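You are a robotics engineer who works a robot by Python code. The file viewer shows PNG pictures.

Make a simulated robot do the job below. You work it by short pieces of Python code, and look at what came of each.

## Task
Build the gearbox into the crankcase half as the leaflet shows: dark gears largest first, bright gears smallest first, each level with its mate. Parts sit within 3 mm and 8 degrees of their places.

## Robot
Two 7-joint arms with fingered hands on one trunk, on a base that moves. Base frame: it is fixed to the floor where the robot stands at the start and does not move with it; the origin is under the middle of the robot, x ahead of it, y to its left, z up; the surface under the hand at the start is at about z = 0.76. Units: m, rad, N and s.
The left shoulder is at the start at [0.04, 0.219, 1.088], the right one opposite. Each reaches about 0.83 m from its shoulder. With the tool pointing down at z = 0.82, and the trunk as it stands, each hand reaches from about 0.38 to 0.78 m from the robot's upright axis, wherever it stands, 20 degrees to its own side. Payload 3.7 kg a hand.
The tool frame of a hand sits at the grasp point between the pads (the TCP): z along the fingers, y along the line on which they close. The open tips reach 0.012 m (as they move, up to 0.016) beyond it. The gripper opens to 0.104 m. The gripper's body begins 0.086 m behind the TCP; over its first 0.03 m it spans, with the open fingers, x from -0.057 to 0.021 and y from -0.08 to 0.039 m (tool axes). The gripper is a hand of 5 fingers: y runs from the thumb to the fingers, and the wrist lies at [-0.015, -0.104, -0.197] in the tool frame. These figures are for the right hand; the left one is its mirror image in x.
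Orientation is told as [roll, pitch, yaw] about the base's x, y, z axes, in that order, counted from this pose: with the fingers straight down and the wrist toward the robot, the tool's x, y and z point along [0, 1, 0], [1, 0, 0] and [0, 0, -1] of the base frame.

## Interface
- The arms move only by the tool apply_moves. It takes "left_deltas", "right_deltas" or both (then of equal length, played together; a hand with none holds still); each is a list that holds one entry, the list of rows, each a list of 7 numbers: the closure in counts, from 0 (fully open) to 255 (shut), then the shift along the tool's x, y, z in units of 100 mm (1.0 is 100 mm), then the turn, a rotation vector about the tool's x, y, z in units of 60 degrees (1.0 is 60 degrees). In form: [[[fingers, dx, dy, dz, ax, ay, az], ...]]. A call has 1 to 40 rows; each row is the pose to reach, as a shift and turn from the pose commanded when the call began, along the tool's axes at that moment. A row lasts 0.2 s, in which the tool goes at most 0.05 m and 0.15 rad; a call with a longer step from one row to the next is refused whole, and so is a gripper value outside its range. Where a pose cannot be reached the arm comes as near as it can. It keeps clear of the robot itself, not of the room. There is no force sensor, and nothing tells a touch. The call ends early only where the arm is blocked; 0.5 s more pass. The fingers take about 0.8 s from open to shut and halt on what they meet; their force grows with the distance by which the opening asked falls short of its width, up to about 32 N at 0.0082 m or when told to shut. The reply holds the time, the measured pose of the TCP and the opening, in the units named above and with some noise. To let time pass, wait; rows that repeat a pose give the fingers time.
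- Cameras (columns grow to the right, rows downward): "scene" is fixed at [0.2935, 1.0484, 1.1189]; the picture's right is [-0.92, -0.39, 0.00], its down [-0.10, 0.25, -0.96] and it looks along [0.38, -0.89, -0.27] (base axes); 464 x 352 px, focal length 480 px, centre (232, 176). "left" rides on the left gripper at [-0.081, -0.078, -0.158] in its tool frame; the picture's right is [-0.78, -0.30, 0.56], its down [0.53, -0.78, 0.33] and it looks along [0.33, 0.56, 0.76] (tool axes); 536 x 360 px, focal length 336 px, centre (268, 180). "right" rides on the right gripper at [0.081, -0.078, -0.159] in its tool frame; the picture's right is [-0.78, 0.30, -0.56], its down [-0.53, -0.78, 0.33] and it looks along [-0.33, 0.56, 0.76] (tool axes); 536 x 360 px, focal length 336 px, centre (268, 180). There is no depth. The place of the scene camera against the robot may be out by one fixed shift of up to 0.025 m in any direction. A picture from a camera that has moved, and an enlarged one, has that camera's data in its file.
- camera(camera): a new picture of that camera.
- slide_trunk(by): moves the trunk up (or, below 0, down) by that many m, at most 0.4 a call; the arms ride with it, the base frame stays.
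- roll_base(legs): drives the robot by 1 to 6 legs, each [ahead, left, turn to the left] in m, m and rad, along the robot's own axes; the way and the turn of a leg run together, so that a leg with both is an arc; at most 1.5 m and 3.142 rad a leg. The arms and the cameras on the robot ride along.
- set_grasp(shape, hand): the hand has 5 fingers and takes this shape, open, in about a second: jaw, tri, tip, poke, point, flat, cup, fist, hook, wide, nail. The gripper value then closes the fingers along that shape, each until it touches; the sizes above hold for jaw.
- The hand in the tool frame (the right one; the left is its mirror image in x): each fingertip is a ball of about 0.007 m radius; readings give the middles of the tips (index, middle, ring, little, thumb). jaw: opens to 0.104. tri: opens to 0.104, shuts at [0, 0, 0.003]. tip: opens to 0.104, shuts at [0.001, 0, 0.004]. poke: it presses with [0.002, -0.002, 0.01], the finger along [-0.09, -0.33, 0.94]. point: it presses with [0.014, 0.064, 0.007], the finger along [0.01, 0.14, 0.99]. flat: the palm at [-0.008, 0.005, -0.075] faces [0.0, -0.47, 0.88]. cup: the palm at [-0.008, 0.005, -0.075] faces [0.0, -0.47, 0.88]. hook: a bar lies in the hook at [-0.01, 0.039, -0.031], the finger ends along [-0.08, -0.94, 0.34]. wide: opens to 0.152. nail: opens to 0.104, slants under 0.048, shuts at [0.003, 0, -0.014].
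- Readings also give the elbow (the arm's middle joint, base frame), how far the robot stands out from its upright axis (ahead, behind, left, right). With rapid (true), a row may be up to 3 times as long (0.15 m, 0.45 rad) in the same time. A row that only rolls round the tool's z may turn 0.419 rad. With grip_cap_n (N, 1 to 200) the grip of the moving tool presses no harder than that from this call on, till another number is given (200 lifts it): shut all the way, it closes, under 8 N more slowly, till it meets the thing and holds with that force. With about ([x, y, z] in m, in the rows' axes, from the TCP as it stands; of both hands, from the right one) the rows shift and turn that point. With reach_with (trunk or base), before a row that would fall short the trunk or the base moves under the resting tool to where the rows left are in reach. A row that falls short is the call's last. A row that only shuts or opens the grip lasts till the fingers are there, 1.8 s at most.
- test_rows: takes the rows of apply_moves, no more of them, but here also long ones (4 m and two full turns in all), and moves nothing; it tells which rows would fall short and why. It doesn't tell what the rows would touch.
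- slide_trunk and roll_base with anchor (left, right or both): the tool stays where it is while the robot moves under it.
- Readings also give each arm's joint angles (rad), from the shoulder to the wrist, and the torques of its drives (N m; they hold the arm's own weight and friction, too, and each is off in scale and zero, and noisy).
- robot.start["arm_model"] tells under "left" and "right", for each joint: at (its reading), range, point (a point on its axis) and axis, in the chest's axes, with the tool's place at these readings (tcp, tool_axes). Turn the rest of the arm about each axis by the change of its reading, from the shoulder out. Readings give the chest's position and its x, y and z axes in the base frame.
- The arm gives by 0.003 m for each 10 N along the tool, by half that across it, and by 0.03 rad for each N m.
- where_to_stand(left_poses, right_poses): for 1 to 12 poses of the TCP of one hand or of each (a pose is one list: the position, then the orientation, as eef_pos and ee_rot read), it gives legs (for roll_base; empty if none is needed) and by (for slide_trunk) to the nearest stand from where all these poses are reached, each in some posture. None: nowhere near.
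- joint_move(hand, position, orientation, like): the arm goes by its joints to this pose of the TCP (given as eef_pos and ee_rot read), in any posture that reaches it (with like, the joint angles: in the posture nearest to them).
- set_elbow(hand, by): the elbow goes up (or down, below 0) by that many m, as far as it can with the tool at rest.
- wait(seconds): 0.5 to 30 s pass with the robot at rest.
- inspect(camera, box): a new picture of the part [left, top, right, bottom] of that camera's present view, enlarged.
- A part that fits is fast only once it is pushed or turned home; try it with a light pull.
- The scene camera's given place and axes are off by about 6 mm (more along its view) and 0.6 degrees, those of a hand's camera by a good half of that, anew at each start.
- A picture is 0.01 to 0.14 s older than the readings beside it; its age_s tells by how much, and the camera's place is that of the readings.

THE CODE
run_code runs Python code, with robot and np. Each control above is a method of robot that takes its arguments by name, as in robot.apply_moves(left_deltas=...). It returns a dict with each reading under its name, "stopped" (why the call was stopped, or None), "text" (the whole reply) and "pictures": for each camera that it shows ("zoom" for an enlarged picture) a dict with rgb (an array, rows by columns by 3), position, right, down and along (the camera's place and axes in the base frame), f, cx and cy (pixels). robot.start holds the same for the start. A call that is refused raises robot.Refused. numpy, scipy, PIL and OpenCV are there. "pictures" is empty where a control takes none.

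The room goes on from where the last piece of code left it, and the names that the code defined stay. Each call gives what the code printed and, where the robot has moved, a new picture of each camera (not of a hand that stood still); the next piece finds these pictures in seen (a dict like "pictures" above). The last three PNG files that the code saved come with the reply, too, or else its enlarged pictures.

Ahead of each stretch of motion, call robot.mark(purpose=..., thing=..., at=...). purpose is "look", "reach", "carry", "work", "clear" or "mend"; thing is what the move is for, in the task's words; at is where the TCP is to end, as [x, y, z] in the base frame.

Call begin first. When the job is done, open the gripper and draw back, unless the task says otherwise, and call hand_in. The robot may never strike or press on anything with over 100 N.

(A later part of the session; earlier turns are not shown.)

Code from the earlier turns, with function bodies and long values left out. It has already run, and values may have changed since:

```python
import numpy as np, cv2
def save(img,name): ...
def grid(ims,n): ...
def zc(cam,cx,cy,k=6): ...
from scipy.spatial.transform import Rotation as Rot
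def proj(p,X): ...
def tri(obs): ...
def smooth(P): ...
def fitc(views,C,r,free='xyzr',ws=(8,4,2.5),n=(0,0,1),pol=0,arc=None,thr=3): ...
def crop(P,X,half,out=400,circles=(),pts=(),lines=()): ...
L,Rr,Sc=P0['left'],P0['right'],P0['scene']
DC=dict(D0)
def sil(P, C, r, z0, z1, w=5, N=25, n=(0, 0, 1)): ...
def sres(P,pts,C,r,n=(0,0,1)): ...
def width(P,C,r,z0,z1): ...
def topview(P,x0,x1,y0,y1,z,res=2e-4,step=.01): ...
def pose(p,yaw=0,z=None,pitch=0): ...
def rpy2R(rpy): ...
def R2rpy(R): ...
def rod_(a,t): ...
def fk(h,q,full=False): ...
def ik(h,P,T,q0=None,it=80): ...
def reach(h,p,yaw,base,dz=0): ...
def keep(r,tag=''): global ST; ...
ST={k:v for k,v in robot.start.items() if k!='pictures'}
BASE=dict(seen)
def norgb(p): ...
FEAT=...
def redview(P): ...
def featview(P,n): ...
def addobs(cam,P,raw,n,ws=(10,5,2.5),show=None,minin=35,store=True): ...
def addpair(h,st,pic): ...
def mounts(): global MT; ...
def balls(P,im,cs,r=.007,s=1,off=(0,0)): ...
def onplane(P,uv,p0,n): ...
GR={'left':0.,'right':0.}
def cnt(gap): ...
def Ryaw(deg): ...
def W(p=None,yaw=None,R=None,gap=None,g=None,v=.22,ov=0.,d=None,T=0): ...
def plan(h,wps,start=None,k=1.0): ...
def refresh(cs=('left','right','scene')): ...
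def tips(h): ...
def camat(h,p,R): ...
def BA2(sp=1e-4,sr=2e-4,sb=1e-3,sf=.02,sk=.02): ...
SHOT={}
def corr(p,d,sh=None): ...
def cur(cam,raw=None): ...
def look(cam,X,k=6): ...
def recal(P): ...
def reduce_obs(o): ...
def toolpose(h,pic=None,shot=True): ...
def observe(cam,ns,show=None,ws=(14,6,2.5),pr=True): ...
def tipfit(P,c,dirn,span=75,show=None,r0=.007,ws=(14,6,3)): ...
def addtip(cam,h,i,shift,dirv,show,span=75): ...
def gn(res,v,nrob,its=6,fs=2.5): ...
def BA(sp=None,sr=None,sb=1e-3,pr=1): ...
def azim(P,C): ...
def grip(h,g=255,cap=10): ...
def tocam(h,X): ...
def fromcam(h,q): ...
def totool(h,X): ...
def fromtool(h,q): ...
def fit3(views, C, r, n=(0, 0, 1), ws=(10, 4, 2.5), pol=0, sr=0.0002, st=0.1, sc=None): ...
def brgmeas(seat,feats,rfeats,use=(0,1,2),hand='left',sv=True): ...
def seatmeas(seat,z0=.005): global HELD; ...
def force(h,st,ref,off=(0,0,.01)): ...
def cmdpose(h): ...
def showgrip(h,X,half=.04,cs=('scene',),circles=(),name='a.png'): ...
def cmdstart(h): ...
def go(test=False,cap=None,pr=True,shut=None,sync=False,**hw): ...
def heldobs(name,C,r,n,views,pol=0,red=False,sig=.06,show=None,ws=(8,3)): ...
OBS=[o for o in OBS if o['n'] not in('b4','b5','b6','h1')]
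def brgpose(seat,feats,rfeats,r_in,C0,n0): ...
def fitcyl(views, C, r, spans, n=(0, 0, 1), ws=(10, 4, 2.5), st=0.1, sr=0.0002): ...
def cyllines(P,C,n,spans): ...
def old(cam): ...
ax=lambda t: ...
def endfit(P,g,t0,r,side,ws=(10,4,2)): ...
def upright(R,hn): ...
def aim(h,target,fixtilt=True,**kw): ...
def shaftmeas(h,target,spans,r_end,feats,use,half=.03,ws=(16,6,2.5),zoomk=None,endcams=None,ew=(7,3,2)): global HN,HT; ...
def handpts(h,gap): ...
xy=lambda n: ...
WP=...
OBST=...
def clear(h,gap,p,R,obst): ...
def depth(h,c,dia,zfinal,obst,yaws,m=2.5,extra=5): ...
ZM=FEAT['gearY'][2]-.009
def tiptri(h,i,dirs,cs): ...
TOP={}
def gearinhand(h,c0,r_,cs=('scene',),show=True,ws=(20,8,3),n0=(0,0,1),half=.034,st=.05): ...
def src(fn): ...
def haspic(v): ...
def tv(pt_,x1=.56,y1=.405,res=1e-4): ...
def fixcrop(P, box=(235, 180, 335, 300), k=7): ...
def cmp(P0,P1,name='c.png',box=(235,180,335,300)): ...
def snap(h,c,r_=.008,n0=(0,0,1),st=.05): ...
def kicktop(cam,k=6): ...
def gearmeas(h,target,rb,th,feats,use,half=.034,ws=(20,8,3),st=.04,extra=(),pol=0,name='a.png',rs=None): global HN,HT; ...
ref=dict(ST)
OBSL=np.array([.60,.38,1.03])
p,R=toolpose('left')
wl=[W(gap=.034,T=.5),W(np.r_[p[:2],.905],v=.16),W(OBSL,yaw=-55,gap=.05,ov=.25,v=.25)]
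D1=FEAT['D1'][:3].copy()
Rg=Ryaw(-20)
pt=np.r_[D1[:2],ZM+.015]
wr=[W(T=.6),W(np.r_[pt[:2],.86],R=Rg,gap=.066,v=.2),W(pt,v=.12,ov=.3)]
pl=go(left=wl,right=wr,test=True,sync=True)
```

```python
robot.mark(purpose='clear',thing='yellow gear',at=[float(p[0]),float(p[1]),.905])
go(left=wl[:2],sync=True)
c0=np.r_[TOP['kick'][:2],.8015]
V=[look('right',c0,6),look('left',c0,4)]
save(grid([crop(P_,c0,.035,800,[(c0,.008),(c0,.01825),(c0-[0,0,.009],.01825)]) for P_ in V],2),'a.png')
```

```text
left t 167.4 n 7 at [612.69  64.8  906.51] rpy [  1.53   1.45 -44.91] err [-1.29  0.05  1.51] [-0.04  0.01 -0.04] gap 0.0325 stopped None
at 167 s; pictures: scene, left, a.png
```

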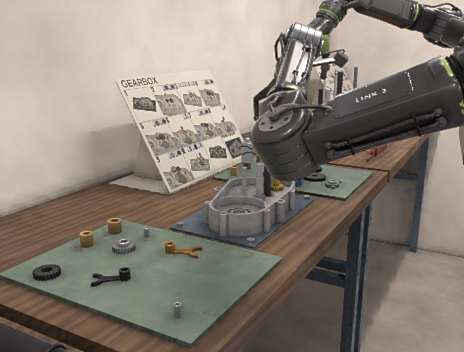

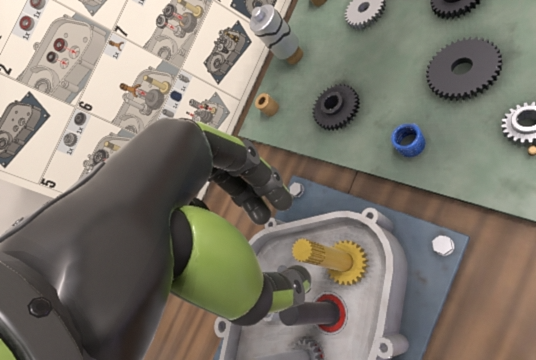

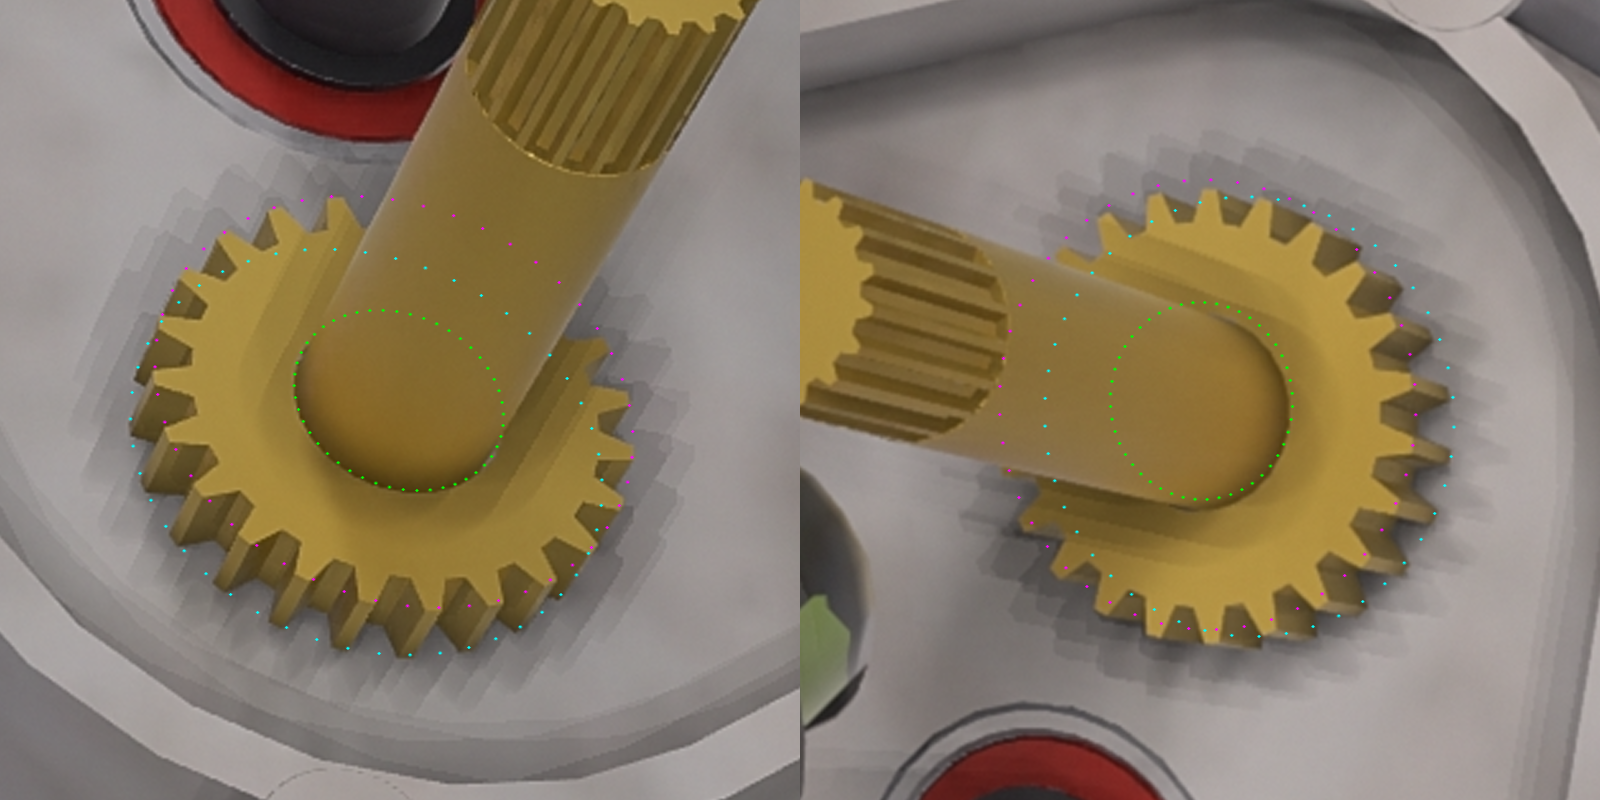

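```python
observe('left',['drumH','D1','D2','B4','D3','B2'],ws=(20,8,3)); observe('left',['tOut'],ws=(12,5,2)); observe('right',['drumH','dowF','tOut','tIn','tRod'],ws=(7,4,2),pr=False); BA(pr=0)
print({k:np.round(FEAT[k]*1000,2) for k in ('tOut','tIn','tRod','D1','D2','B2','D3','B4')})
PL167=look('left',[.56,-.09,.78],2.0); PR167=look('right',[.56,-.09,.78],2.0)
D1=FEAT['D1'][:3].copy(); pt=np.r_[D1[:2],ZM+.015]
wl=[W(OBSL,yaw=-55,gap=.05,v=.25)]
wr=[W(np.r_[pt[:2],.86],R=Rg,gap=.066,v=.2),W(pt,v=.12,ov=.3)]
robot.mark(purpose='reach',thing='largest dark gear',at=[float(x) for x in pt])
go(left=wl,right=wr,sync=True)
observe('right',['D1','B2','D2'],ws=(20,8,3)); observe('left',['dowN','dowF','crankI','drumH','tIn','tOut','tRod'],ws=(14,6,2.5)); BA(pr=0)
print(toolpose('right')[0]*1000,totool('right',FEAT['D1'][:3])*1000,cmdpose('right')*1000)
V=showgrip('right',D1,.05,cs=(),circles=[(FEAT['D1'][:3],.0085)])
```

```text
left drumH BAD [0.51 0.55] dr -0.60 med 0.81 [46]
left D1 ok [0.06 0.88] dr -0.00 med 0.14 [120]
left D2 ok [0.04 0.93] dr -0.03 med 0.15 [111]
left B4 ok [0.2  0.57] dr -0.01 med 0.10 [120]
left D3 out of view
left B2 ok [0.15 0.65] dr 0.27 med 0.09 [83]
left tOut BAD [-0.49  0.37] dr 1.07 med 0.12 [34]
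{'tOut': array([620.71, 111.52, 856.42,   7.16]), 'tIn': array([627.8 , 156.71, 863.94,   5.73]), 'tRod': array([667.26, 130.91, 851.61,   3.96]), 'D1': array([ 574.31, -129.23,  777.99,    8.52]), 'D2': array([688.5 , -87.06, 784.56,   8.59]), 'B2': array([518.16, -79.24, 784.63,   7.43]), 'D3': array([ 596.3 , -209.34,  784.81,    8.41]), 'B4': array([ 691.39, -209.12,  778.02,    7.02])}
left t 172.2 n 18 at [ 600.83  378.77 1030.47] rpy [  0.28  -0.04 -54.71] err [ 0.83 -1.23  0.47] [ 0.13 -0.25  0.29] gap 0.0475 stopped None
right t 172.2 n 18 at [ 574.94 -130.52  783.55] rpy [  0.06   0.29 -19.78] err [ 0.64 -1.29 -0.58] [0.15 0.26 0.22] gap 0.0655 stopped None
right D1 ok [-0.02  1.35] dr -0.09 med 0.20 [114]
right B2 out of view
right D2 ok [-1.55  1.21] dr -0.15 med 0.17 [118]
left dowN BAD [-0.21  1.31] dr 0.16 med 0.66 [73]
left dowF ok [-0.22  1.49] dr 0.00 med 0.14 [112]
left crankI ok [-0.23  1.34] dr -0.15 med 0.33 [94]
left drumH ok [-0.22  1.47] dr -0.07 med 0.12 [107]
left tIn BAD [ 1.39 -0.3 ] dr -1.80 med 0.28 [28]
left tOut BAD [-0.55  1.82] dr 1.09 med 0.11 [107]
left tRod ok [-0.1  -0.59] dr -0.01 med 0.11 [118]
[ 574.7351 -130.8618  784.9498] [ 1.3933 -0.823   7.0701] [-0.8836  0.9881 -0.4154]
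at 172 s; pictures: scene, right, left, a.png
```

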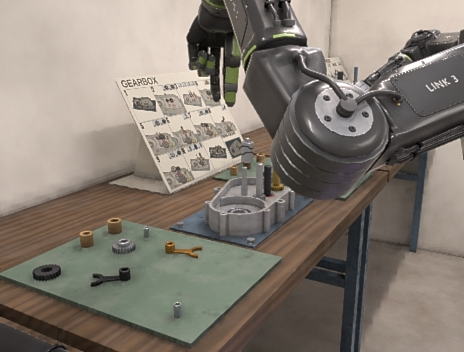

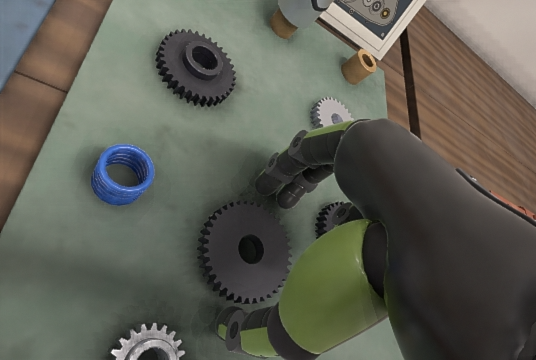

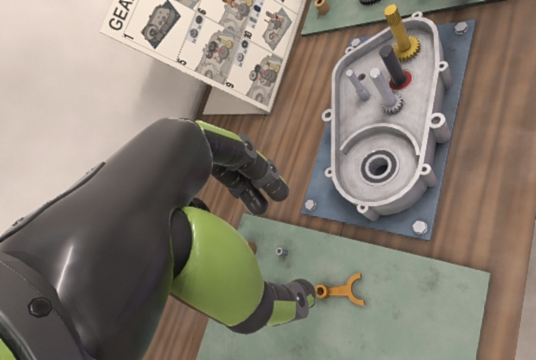

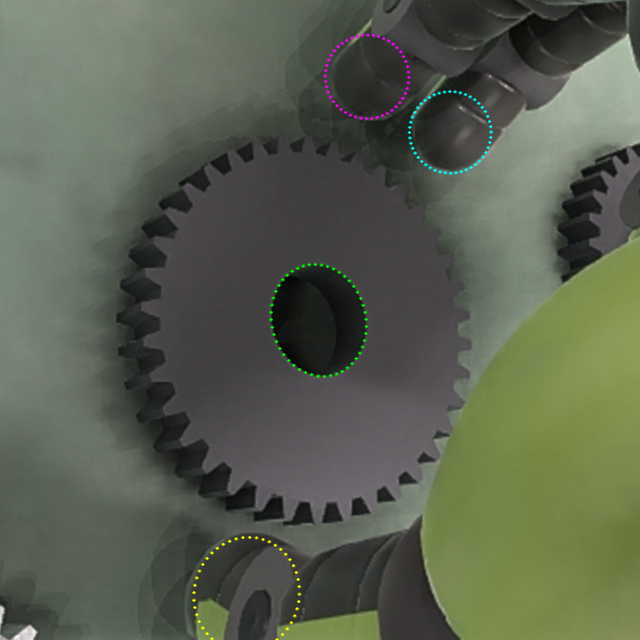

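```python
TOBS=[o for o in OBS if o['n'] in('tOut','tIn','tRod')]
OBS[:]=[o for o in OBS if o['n'] not in('tOut','tIn','tRod')]; BA(pr=0)
ims=[]
for k,r_ in (('out',.0072),('in',.0058),('rod',.0038)):
    for c in ('left','scene'):
        Pz=look(c,TOP[k],6); ims.append(crop(Pz,TOP[k],.014,300,[(TOP[k],r_),(TOP[k]-[0,0,.001],r_+.001)]))
save(grid(ims,6),'a.png')
for k,n_,r_ in (('out','tOut',.0072),('in','tIn',.0058),('rod','tRod',.0038)):
    g=fitc([look('left',TOP[k],6)],TOP[k],r_,free='xyr',ws=(3,2,1.5))
    o=[o for o in TOBS if o['n']==n_ and o['cam']=='right'][-1]; Pr=corr(o['raw'],DC['right'],SHOT.get(('right',o['t'])))
    X,e=tri([(Pr,o['uv']),(look('left',TOP[k],6),proj(look('left',TOP[k],6),g['C']))]); print(k,g['C']*1000,g['r']*1000,g['med'],'tri',X*1000,np.array(e)*1000)
```

```text
out [620.5563 110.5271 857.7206] 7.664155628205192 0.652217380010487 tri [620.4644 110.5146 857.6668] [0.1052 0.1052]
in [624.9489 150.9771 871.1424] 5.619459851175509 0.13524971267683802 tri [625.1445 150.5749 870.5975] [0.0317 0.0317]
rod [666.7017 130.0528 853.0446] 3.9487132352733525 0.09850798110810018 tri [666.7885 129.8602 852.7739] [0.0482 0.0482]
at 172 s; pictures: a.png
```

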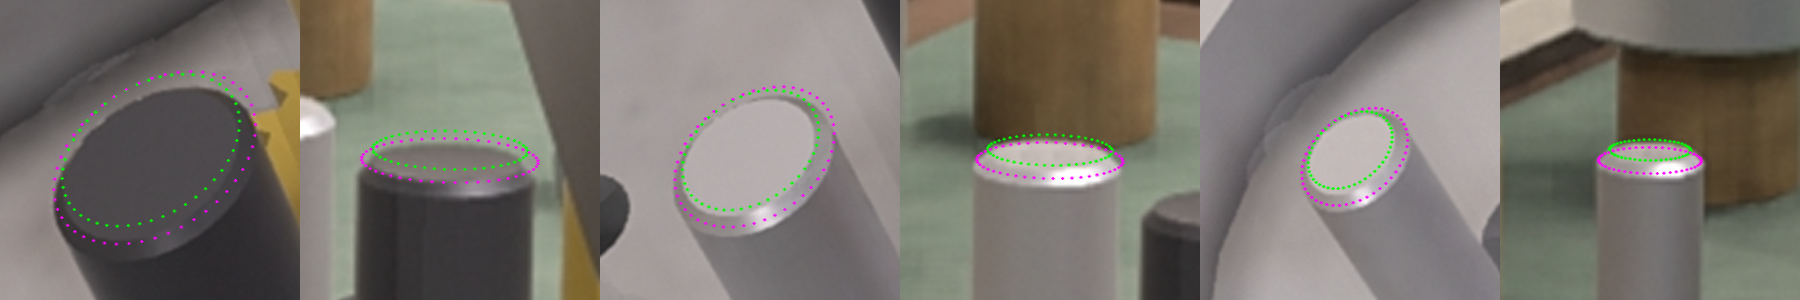

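```python
ims=[]
for k,n_,r_,dz in (('out','tOut',.0072,-.0011),('in','tIn',.0057,-.0006),('rod','tRod',.0039,-.0003)):
    c0=TOP[k]+[.0002,.0004,dz]; Vv=[look('left',c0,6),look('scene',c0,6)]
    g=fitc(Vv,c0,r_,free='xyz',ws=(2.5,1.5,1.2))
    o=[o for o in TOBS if o['n']==n_ and o['cam']=='right'][-1]; Pr=corr(o['raw'],DC['right'],SHOT.get(('right',o['t'])))
    X,e=tri([(Pr,o['uv'])]+[(P_,proj(P_,g['C'])) for P_ in Vv]); print(k,g['C']*1000,g['med'],g['inl'],'tri',X*1000,np.array(e)*1000)
    TOP[k]=X
    for Pz in Vv: ims.append(crop(Pz,X,.014,300,[(X,r_),(X-[0,0,.001],r_+.001)]))
save(grid(ims,6),'a.png')
```

```text
out [620.8256 110.972  856.6228] 0.17849323907753983 [90, 115] tri [620.7495 111.1433 856.7277] [0.0404 0.0661 0.0575]
in [625.0987 150.6453 870.6969] 0.213939631037687 [118, 113] tri [625.1208 150.5658 870.637 ] [0.0336 0.0289 0.0384]
rod [666.7829 129.912  852.8561] 0.18046672741581002 [117, 112] tri [666.7826 129.8595 852.8066] [0.0607 0.0296 0.0406]
at 172 s; pictures: a.png
```

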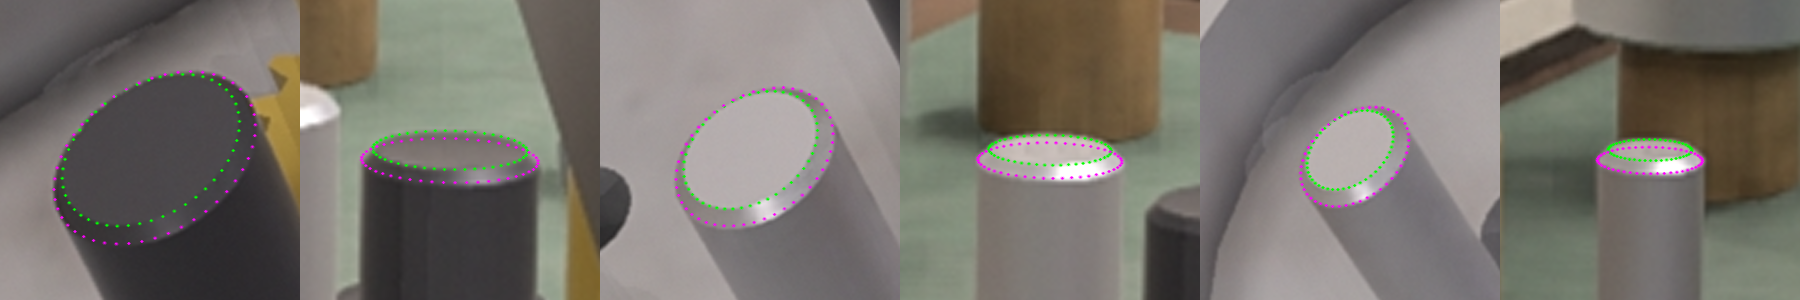

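```python
def go(test=False,cap=None,pr=True,shut=None,sync=False,hold=4,**hw):
    pl={h:plan(h,w,cmdstart(h) if sync else None) for h,w in hw.items()}; n=max(len(x[0]) for x in pl.values()); kw={}
    for h,(rows,path) in pl.items():
        rows=rows+[rows[-1]]*(n-len(rows))
        if shut: rows=rows+[rows[-1]]+[[255. if h==shut else rows[-1][0]]+rows[-1][1:]]*(1+hold)
        kw[h+'_deltas']=[rows]
    if test: print(n,'rows',robot.test_rows(**kw)['text'].split('\n')[0]); return pl
    if cap: kw['grip_cap_n']=cap
    r=keep(robot.apply_moves(**kw),'move')
    for h in pl: GR[h]=kw[h+'_deltas'][0][-1][0]
    refresh(('left','right'))
    for h in pl:
        addpair(h,ST,BASE[h]); p,R=toolpose(h); tp,tR,_=pl[h][1][-1]
        if pr: print(h,'t',ST['time_s'],'n',n,'at',np.round(p*1000,2),'rpy',np.round(np.degrees(R2rpy(R)),2),'err',np.round((p-tp)*1000,2),np.round(np.degrees(Rot.from_matrix(R@tR.T).as_rotvec()),2),'gap',ST[h+'_finger_gap'],'stopped',r['stopped'])
    if r['stopped']: print(r['text'])
    return r
D1=FEAT['D1'][:3].copy(); ref=dict(ST)
pt=np.r_[D1[:2]-(Rg@np.array([0,-.0003,0]))[:2],.7775]
robot.mark(purpose='reach',thing='largest dark gear',at=[float(pt[0]),float(pt[1]),.779])
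go(right=[W(pt,R=Rg,gap=.060,T=.5)],sync=True,shut='right',cap=6)
observe('right',['D2'],ws=(20,8,3)); 
S=[]; f=snap('right',D1,.0085,st=.02); print(force('right',ST,ref))
V=showgrip('right',f['C'],.045,cs=(),circles=[(f['C'],.0085)])
```

```text
right t 174.6 n 3 at [ 577.46 -129.51  779.94] rpy [  0.13  -0.07 -19.83] err [ 2.77 -0.15  2.44] [ 0.1  -0.11  0.17] gap 0.0481 stopped None
right D2 ok [1.49 0.25] dr -0.04 med 0.15 [115]
C [ 575.2007 -128.3484  777.9563] dia 17.00 tilt [-0.0638 -0.0607] [np.float64(0.14)] in hand [ 0.3191 -2.5171  1.9801]
   t 174.6 [[9.2, 29.1, 4.4], [-8.9, 29.3, 3.1], [-0.2, -34.5, 3.3]] 0.0481
(array([ 1. ,  0. , -4.7]), array([-0.25, -0.44, -0.47,  0.49, -0.17, -0.07,  0.07]))
at 175 s; pictures: scene, right, a.png
```

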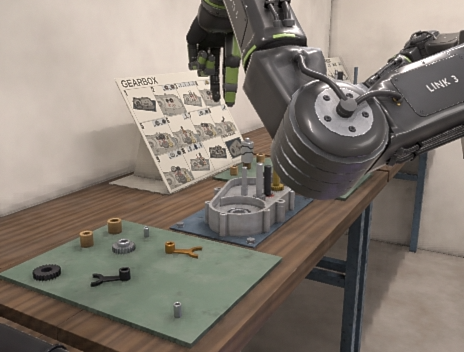

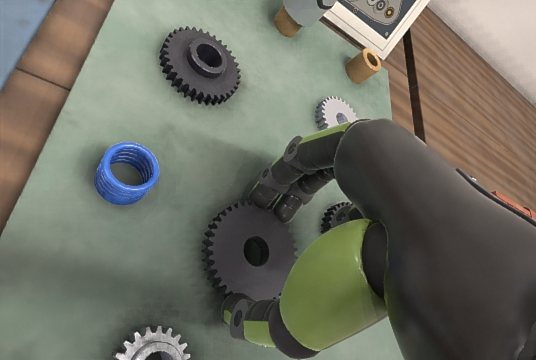

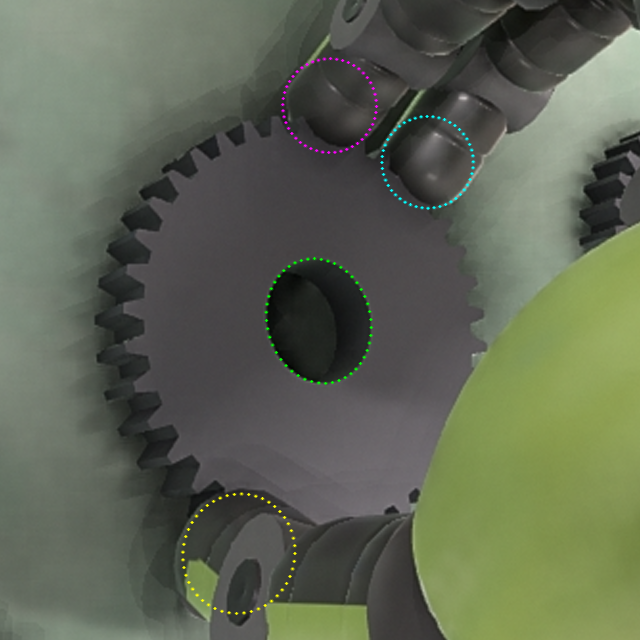

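```python
HG=totool('right',f['C'])
robot.mark(purpose='carry',thing='largest dark gear',at=[.621,.111,.875])
go(right=[W(d=[0,0,.011],T=.8)])
f=snap('right',fromtool('right',HG),.0085,st=.05)
cmp(S[0],S[1],box=(185,175,320,325))
```

```text
right t 175.8 n 4 at [ 574.34 -131.13  789.32] rpy [ -0.1   -0.03 -19.89] err [-3.11 -1.62 -1.62] [-0.21  0.11 -0.06] gap 0.0478 stopped None
C [ 572.2024 -130.2589  786.402 ] dia 17.00 tilt [0.4982 1.7815] [np.float64(0.14)] in hand [ 0.0949 -2.3122  2.9183]
   t 175.8 [[9.2, 29.1, 4.4], [-8.9, 29.3, 3.1], [-0.2, -34.5, 3.3]] 0.0478
at 176 s; pictures: scene, right, c.png
```

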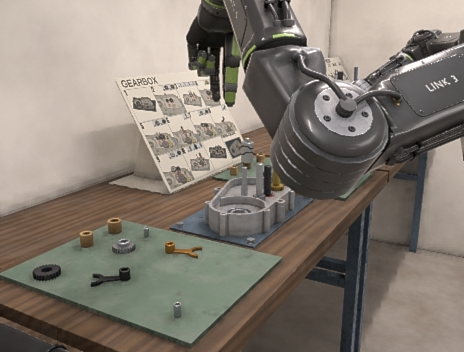

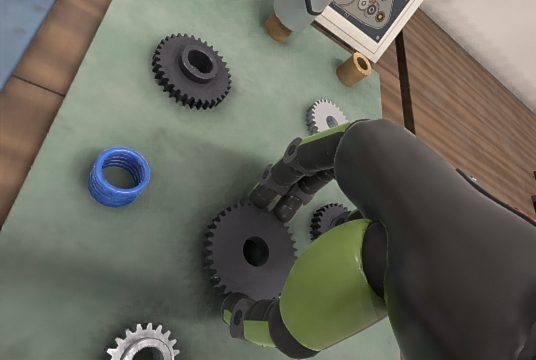

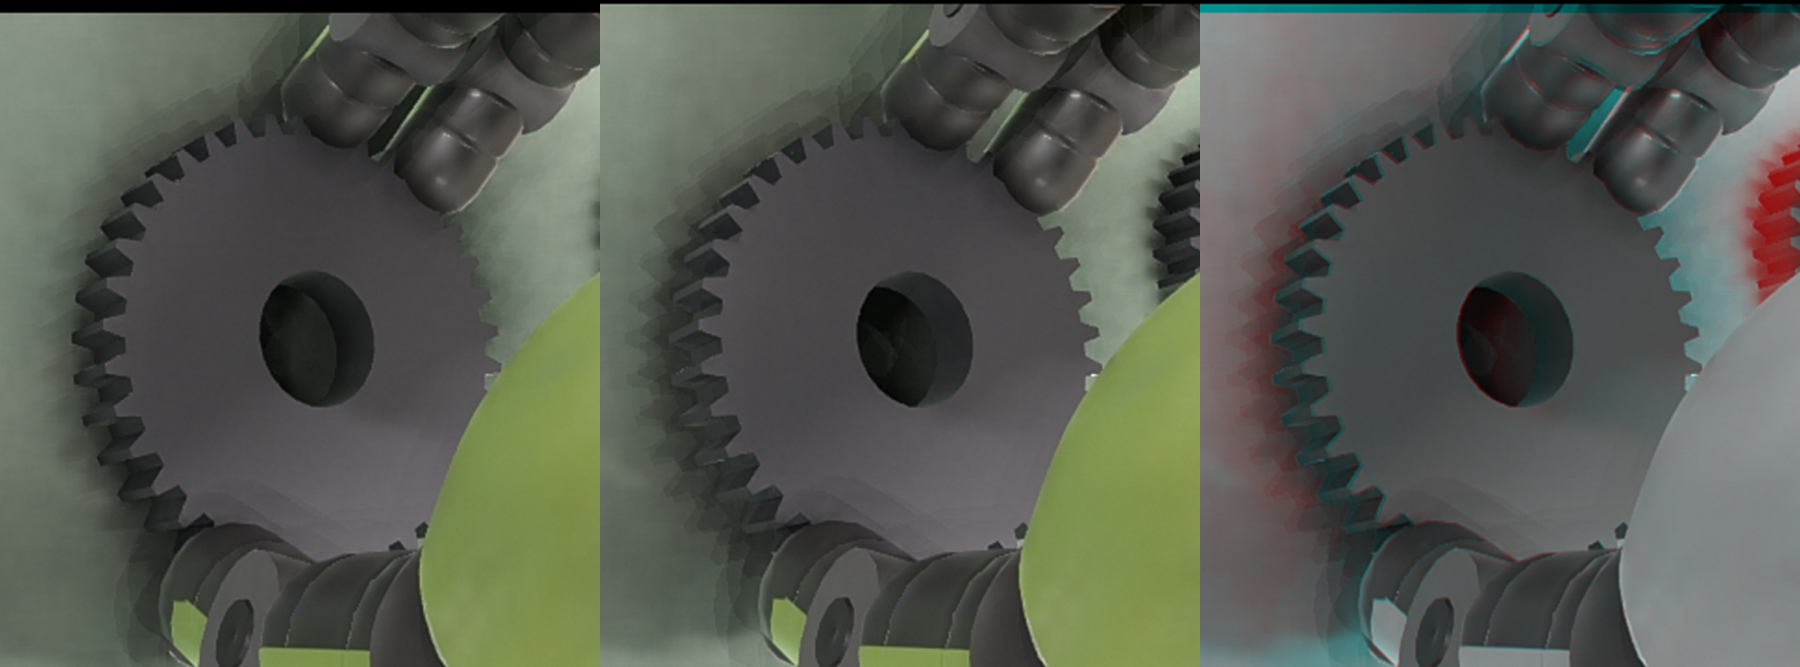

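```python
HG=totool('right',f['C'])
keep(robot.wait(seconds=.5),'wait'); refresh(('right','left'))
f=snap('right',fromtool('right',HG),.0085,n0=f['n'],st=.05)
HT=totool('right',f['C']-f['n']*.009); HN=toolpose('right')[1].T@f['n']
Rp=upright(Ryaw(-20),HN); pt=TOP['out']+[0,0,.021]-Rp@HT; print(pt*1000)
p,R=toolpose('right')
wr=[W(np.r_[p[:2],.90],v=.12),W(np.r_[pt[:2],.905],R=Rp,ov=.4,v=.17),W(pt,v=.08,ov=.15,T=.5)]
pl=go(right=wr,test=True,sync=True); print(np.round([q[0]*1000 for q in pl['right'][1]]).tolist())
for z in range(890,820,-5): print(z,[round(clear('right',g_,np.r_[pt[:2]*1000,z],Rp,OBST),1) for g_ in (48,56)],end='; ')
```

```text
C [ 572.0187 -130.1108  786.3893] dia 17.00 tilt [0.4974 1.7589] [np.float64(0.16)] in hand [ 0.0977 -2.3214  2.9108]
   t 176.3 [[9.2, 29.1, 4.4], [-8.9, 29.3, 3.1], [-0.2, -34.5, 3.3]] 0.0478
[622.8725 110.1734 889.63  ]
18 rows every row is in reach
[[575.0, -130.0, 794.0], [575.0, -130.0, 809.0], [574.0, -130.0, 830.0], [574.0, -130.0, 852.0], [575.0, -129.0, 874.0], [577.0, -118.0, 891.0], [581.0, -99.0, 900.0], [586.0, -73.0, 901.0], [592.0, -44.0, 902.0], [598.0, -13.0, 902.0], [604.0, 19.0, 903.0], [610.0, 48.0, 904.0], [616.0, 74.0, 904.0], [620.0, 94.0, 905.0], [622.0, 107.0, 905.0], [623.0, 110.0, 903.0], [623.0, 110.0, 895.0], [623.0, 110.0, 890.0]]
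890 [np.float64(27.4), np.float64(29.9)]; 885 [np.float64(23.5), np.float64(26.3)]; 880 [np.float64(20.0), np.float64(23.1)]; 875 [np.float64(16.9), np.float64(19.9)]; 870 [np.float64(14.6), np.float64(16.7)]; 865 [np.float64(13.2), np.float64(14.3)]; 860 [np.float64(10.1), np.float64(10.1)]; 855 [np.float64(6.2), np.float64(6.2)]; 850 [np.float64(3.1), np.float64(3.1)]; 845 [np.float64(-1.9), np.float64(-1.9)]; 840 [np.float64(-6.8), np.float64(-6.8)]; 835 [np.float64(-8.3), np.float64(-8.3)]; 830 [np.float64(-8.3), np.float64(-8.3)]; 825 [np.float64(-8.3), np.float64(-8.3)];
at 176 s; pictures: scene, 1082_zoom.png, 1083_zoom.png
```

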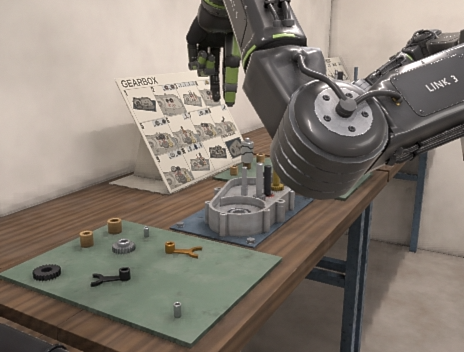

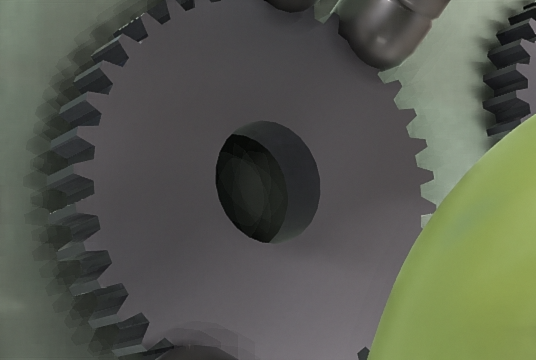

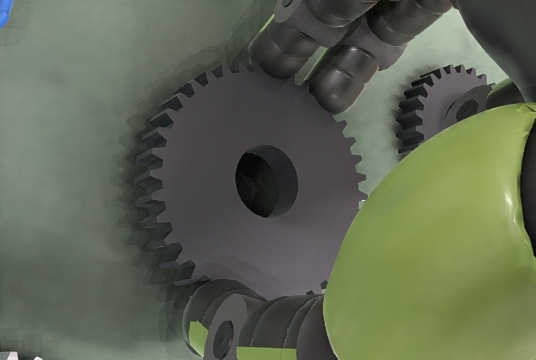

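```python
OBST=[(625.1,150.6,6.8,870.6),(620.75,111.1,8.2,856.7),(615.6,65.9,7.7,872.8),(666.8,129.9,4.8,852.8),(666.8,129.9,7.4,811),(625.1,150.6,13.3,801.5),(615.6,65.9,15.5,801.5)]
pt=TOP['out']+[0,0,.008]-Rp@HT
wr=[W(np.r_[p[:2],.90],v=.12),W(np.r_[pt[:2],.903],R=Rp,ov=.4,v=.17),W(pt,v=.07,ov=.12,T=.5)]
robot.mark(purpose='carry',thing='largest dark gear',at=[float(x) for x in pt])
go(right=wr,sync=True)
f,V=gearmeas('right',TOP['out'],.0085,.009,{'right':['dowF','crankI','dowN'],'left':[]},['right','left','scene'],half=.045,rs=.0072)
```

```text
right t 180.4 n 18 at [625.28 110.88 878.04] rpy [  1.3   -0.15 -19.95] err [2.4  0.71 1.41] [-0.49 -0.09  0.05] gap 0.0 stopped None
right crankI out of view
right dowN out of view
   right alone [1.33 3.88 9.71] [-1.4 -1.8] [np.float64(1.11)]
   left alone [-9.79 25.39 36.7 ] [-0.   2.2] [np.float64(0.79)]
   scene alone [-176.99  535.21  143.86] [-1.3  4.1] [np.float64(1.95)]
underside-target [ 2.21  3.01 10.68] tilt [-7.54  2.77] dia 17.07 [np.float64(0.94), np.float64(1.3), np.float64(1.36)] in hand [ 1.61 -3.78 10.93] was [-0.17 -2.31 11.91]
at 180 s; pictures: scene, right, a.png
```

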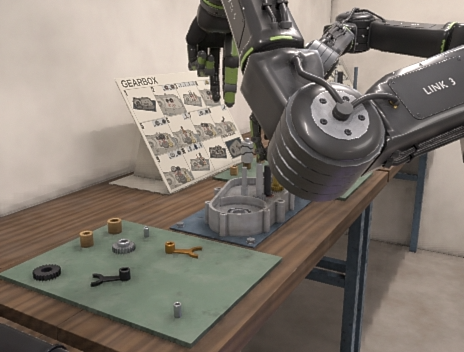

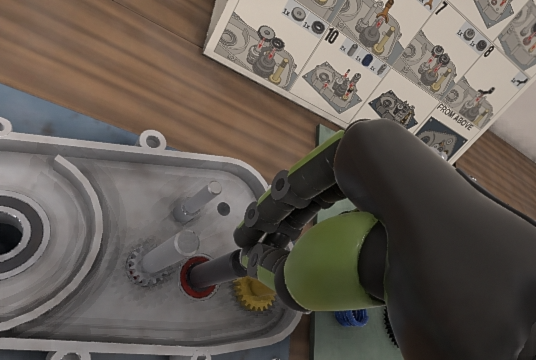

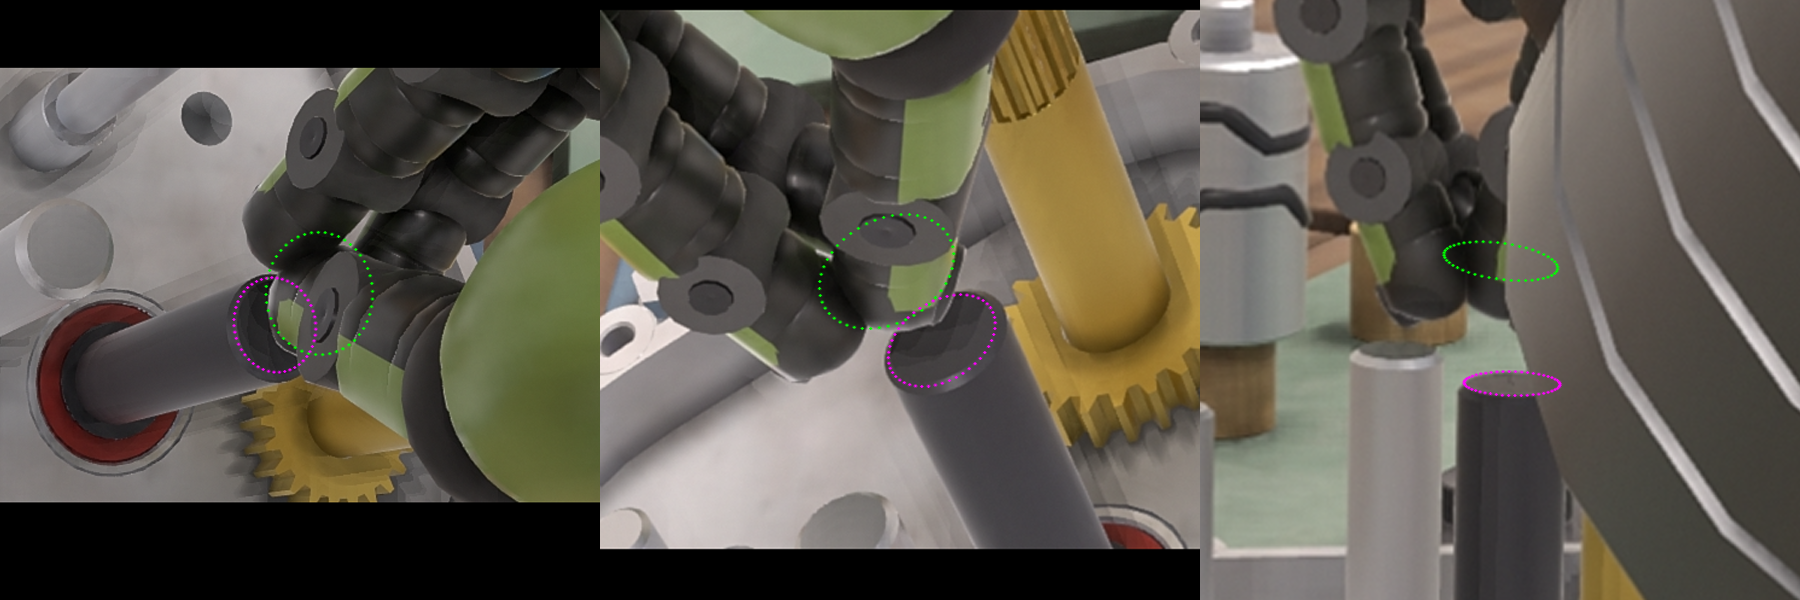

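```python
refresh()
ims=[cv2.resize(BASE['left']['rgb'],None,fx=1.7,fy=1.7,interpolation=cv2.INTER_CUBIC),cv2.resize(zc('right',380,320,3.5)['rgb'],None,fx=1.7,fy=1.7,interpolation=cv2.INTER_CUBIC)]
save(grid(ims,2),'a.png')
print(ST['text'])
```

```text
time_s: 180.4
left_eef_pos: [0.6023, 0.3792, 1.0296]
left_ee_rot: [0.003, 0.0, -0.962]
left_finger_gap: 0.0476
left_shape: tri
left_fingertips: [[-0.0083, 0.0314, 0.0042], [0.0087, 0.0309, 0.0036], [0.0246, -0.0069, -0.0558], [0.037, -0.0093, -0.0626], [-0.0004, -0.0334, 0.0031]]
left_joint angles: [1.121, 0.883, -0.459, 1.899, 1.58, -1.721, -0.101]
left_joint torques: [12.41, 3.75, 5.31, 0.68, 0.08, 0.72, 0.02]
left_elbow: [0.397, 0.6102, 1.0205]
right_eef_pos: [0.6261, 0.1134, 0.877]
right_ee_rot: [0.021, -0.004, -0.35]
right_finger_gap: 0.0
right_shape: tri
right_fingertips: [[0.0093, 0.0029, 0.0046], [-0.009, 0.0027, 0.0038], [-0.0255, -0.005, -0.0648], [-0.0363, -0.0066, -0.0693], [0.0002, -0.0051, 0.0037]]
right_joint angles: [1.705, 0.349, -1.785, 1.953, 1.016, -1.604, 1.995]
right_joint torques: [12.5, -0.31, 7.81, -0.62, -0.49, -0.25, 0.06]
right_elbow: [0.5031, -0.1574, 1.1353]
right joints allow a turn about the tool's z of: [1.396, -4.363]
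trunk travel left (down, up): [-0.335, 0.137]
robot x, y, heading: [0.1602, 0.1554, -0.004]
stands out: [0.507, 0.382, 0.539, 0.37]
chest position: [0.1612, 0.1539, 1.0955]
chest axes: [[1.0, -0.0017, -0.002], [0.0017, 1.0, -0.0012], [0.002, 0.0012, 1.0]]
at 180 s; pictures: a.png
```

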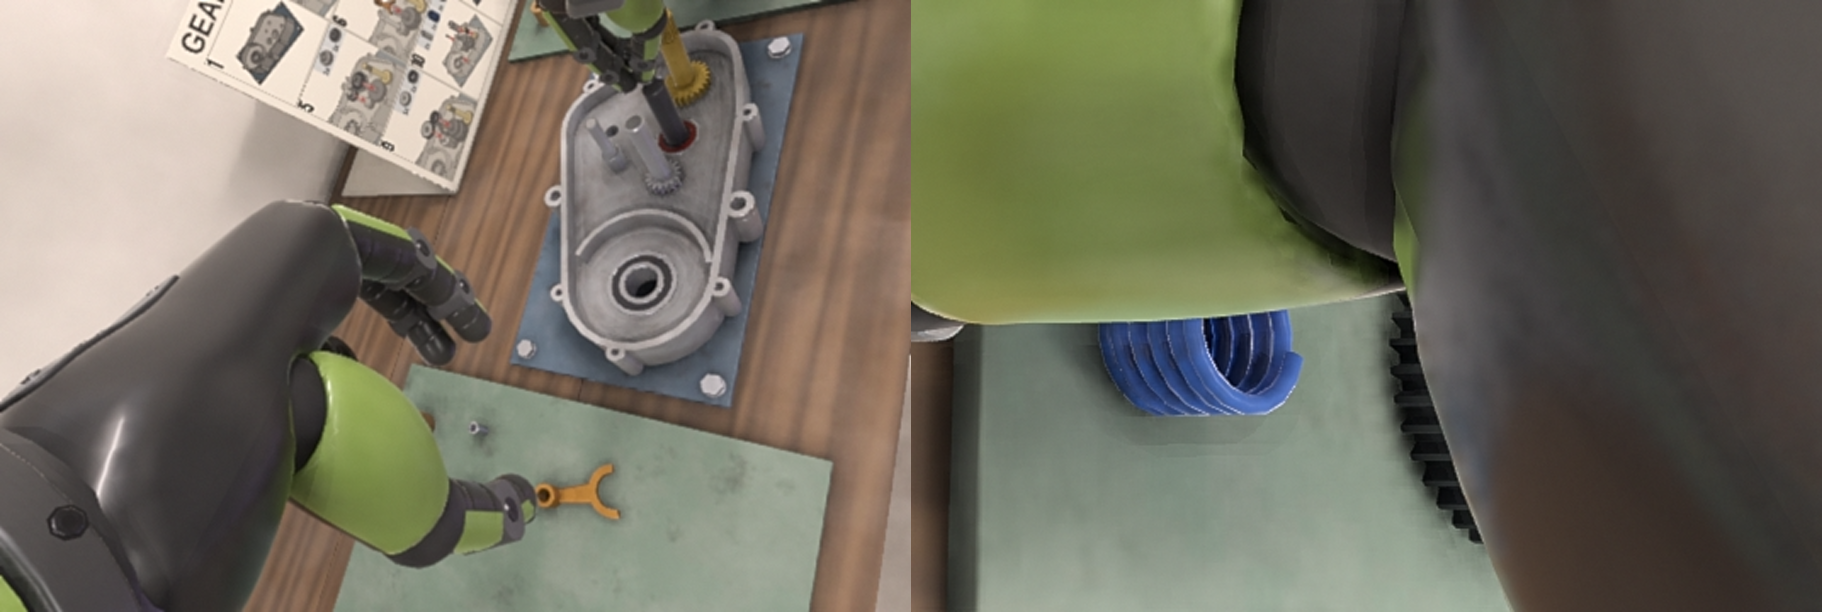

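```python
print(Rr.keys(), Rr['position'])
Pq=corr(Rr,DC['right'],SHOT.get(('right',0))) 
im=topview(Pq,.38,.88,-.38,.05,ZM,res=5e-4,step=.02); save(im,'a.png')
```

```text
dict_keys(['position', 'right', 'down', 'along', 'f', 'cx', 'cy', 'age_s', 'rgb', 'info', '_s']) [0.3494 0.0306 1.2383]
at 180 s; pictures: a.png
```

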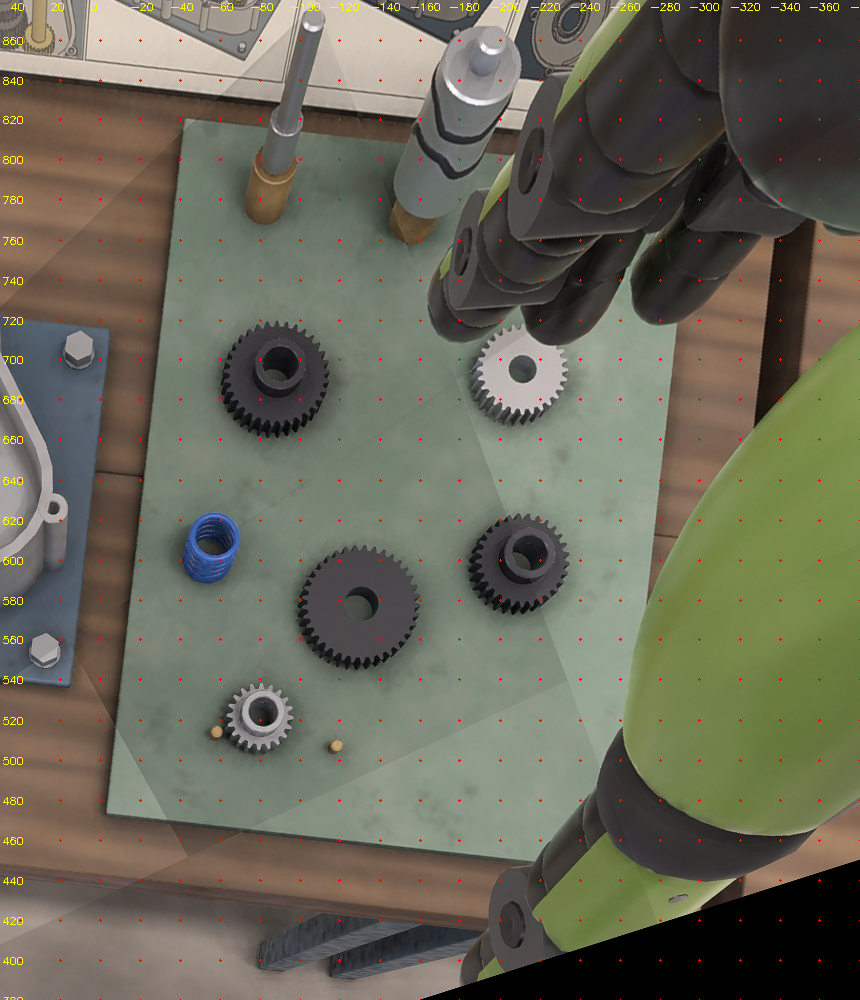

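```python
def testpath(h,poses,g=100.):
    p0,Rs=cmdstart(h); rows=[[g,*(Rs.T@(np.array(p)-p0)/.1),*(Rot.from_matrix(Rs.T@R).as_rotvec()/np.radians(60))] for p,R in poses]
    print(robot.test_rows(**{h+'_deltas':[[[float(x) for x in r] for r in rows]]})['text'].split('fingertips')[0])
testpath('right',[([.62,.11,.90],Ryaw(-20)),([.574,-.13,.88],Ryaw(-58)),([.574,-.13,.781],Ryaw(-58)),([.456,-.25,.781],Ryaw(-58)),([.456,-.25,.774],Ryaw(-62)),([.47,-.22,.9],Ryaw(-50)),([.62,.11,.9],Ryaw(-20))])
Pz=look('right',[.574,-.13,.775],5); 
ims=[crop(Pz,[.574,-.13,.775],.05,700,[([.574,-.13,.778],.029),([.574,-.13,.769],.029)])]
Ps=look('scene',[.574,-.13,.775],6); ims.append(crop(Ps,[.574,-.13,.775],.06,700,[([.574,-.13,.778],.029)]))
save(grid(ims,2),'a.png')
```

```text
right hand would fall short: row 6, 7 (row 6: joint 4 at its end (1 is at the shoulder); short by 0.082 m and 0.14 rad; another posture of the arm reaches the last pose; with reach_with the robot looks for a place from which the rows are in reach)
right
at 180 s; pictures: scene, a.png
```

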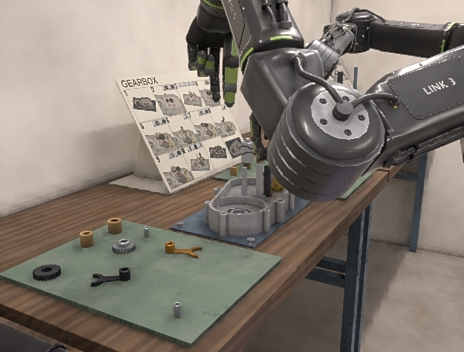

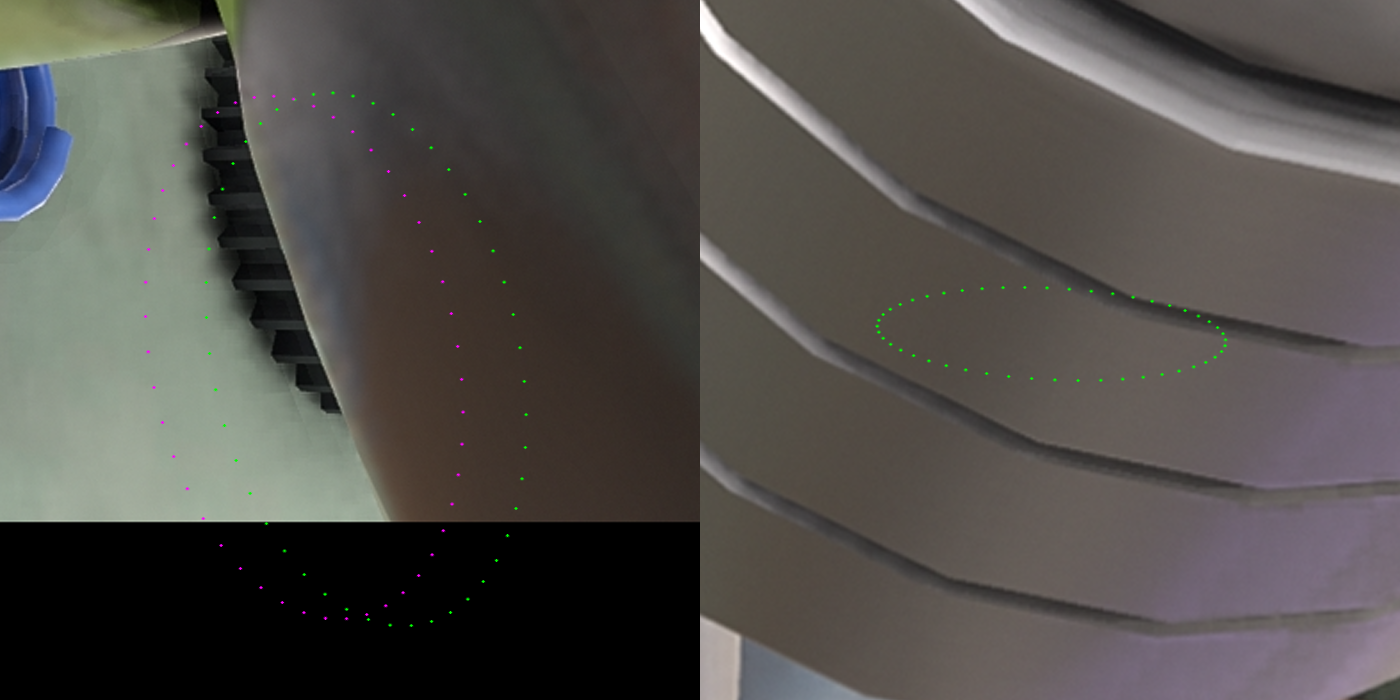

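```python
testpath('right',[([.62,.11,.90],Ryaw(-20)),([.59,-.13,.88],Ryaw(-58)),([.59,-.13,.781],Ryaw(-58)),([.456,-.25,.781],Ryaw(-58)),([.456,-.25,.774],Ryaw(-62)),([.458,-.248,.79],Ryaw(-62)),([.49,-.225,.80],Ryaw(-58)),([.55,-.17,.83],Ryaw(-50)),([.60,-.08,.89],Ryaw(-40)),([.62,.11,.9],Ryaw(-20))])
print(robot.start['arm_model']['right'][3] if isinstance(robot.start['arm_model']['right'],list) else {k:v for k,v in robot.start['arm_model']['right'].items()})
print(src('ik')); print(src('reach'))
```

```text
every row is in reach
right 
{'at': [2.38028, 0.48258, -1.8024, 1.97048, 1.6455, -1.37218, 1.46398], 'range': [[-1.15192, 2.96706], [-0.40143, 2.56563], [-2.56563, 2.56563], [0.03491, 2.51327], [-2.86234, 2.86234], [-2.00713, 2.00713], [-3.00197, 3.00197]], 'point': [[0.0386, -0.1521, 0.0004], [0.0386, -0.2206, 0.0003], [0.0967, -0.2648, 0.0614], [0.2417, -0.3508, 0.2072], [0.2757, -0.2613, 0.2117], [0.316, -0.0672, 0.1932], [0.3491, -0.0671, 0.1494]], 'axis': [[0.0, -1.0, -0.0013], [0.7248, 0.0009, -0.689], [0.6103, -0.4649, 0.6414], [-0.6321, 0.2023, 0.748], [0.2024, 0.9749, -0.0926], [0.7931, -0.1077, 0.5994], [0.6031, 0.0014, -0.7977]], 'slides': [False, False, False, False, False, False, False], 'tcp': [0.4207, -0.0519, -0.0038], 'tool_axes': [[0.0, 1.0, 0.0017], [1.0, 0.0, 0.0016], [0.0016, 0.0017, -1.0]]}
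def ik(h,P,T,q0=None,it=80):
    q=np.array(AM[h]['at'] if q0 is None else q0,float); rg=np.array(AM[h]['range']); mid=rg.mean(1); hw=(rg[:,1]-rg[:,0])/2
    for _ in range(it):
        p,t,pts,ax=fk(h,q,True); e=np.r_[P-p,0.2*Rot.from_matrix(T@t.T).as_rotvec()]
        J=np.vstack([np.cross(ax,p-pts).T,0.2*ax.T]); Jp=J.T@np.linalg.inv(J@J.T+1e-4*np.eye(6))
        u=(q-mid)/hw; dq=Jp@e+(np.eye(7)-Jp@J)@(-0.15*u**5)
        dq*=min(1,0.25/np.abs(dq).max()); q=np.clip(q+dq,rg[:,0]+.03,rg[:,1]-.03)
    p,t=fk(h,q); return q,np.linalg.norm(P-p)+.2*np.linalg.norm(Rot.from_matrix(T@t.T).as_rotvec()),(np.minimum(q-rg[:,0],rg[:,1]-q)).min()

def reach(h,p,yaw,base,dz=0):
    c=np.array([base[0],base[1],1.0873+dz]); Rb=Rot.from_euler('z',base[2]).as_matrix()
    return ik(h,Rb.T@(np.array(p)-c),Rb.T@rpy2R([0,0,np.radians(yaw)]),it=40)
at 180 s; pictures: scene
```

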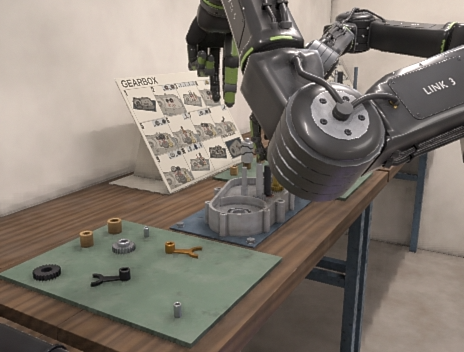

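```python
p,R=toolpose('right'); Rg=Ryaw(-58.5)
pt=np.array([.595,-.137,.83])
robot.mark(purpose='mend',thing='largest dark gear',at=[float(x) for x in pt])
go(right=[W(np.r_[p[:2],.905],v=.15),W([.597,-.125,.895],R=Rg,gap=.068,ov=.4,v=.25),W(pt,v=.15,ov=.35)],sync=True)
OBS[:]=[o for o in OBS if not(o['n']=='D1' and o['t']>173)]
observe('right',['D3','B4','D2','B2'],ws=(20,8,3)); BA(pr=0)
Pz=look('right',[.595,-.137,.778],1.8); save(topview(Pz,.53,.67,-.24,-.06,.778,res=2e-4),'a.png')
```

```text
right t 183.2 n 12 at [ 594.19 -139.73  829.86] rpy [  0.08   0.18 -58.67] err [-0.81 -2.73 -0.14] [ 0.2   0.02 -0.17] gap 0.0692 stopped None
right D3 ok [ 0.81 -1.28] dr 0.60 med 0.19 [70]
right B4 ok [ 0.87 -0.9 ] dr 0.02 med 0.11 [120]
right D2 ok [ 0.81 -0.6 ] dr 0.17 med 0.44 [76]
right B2 out of view
at 183 s; pictures: scene, right, a.png
```

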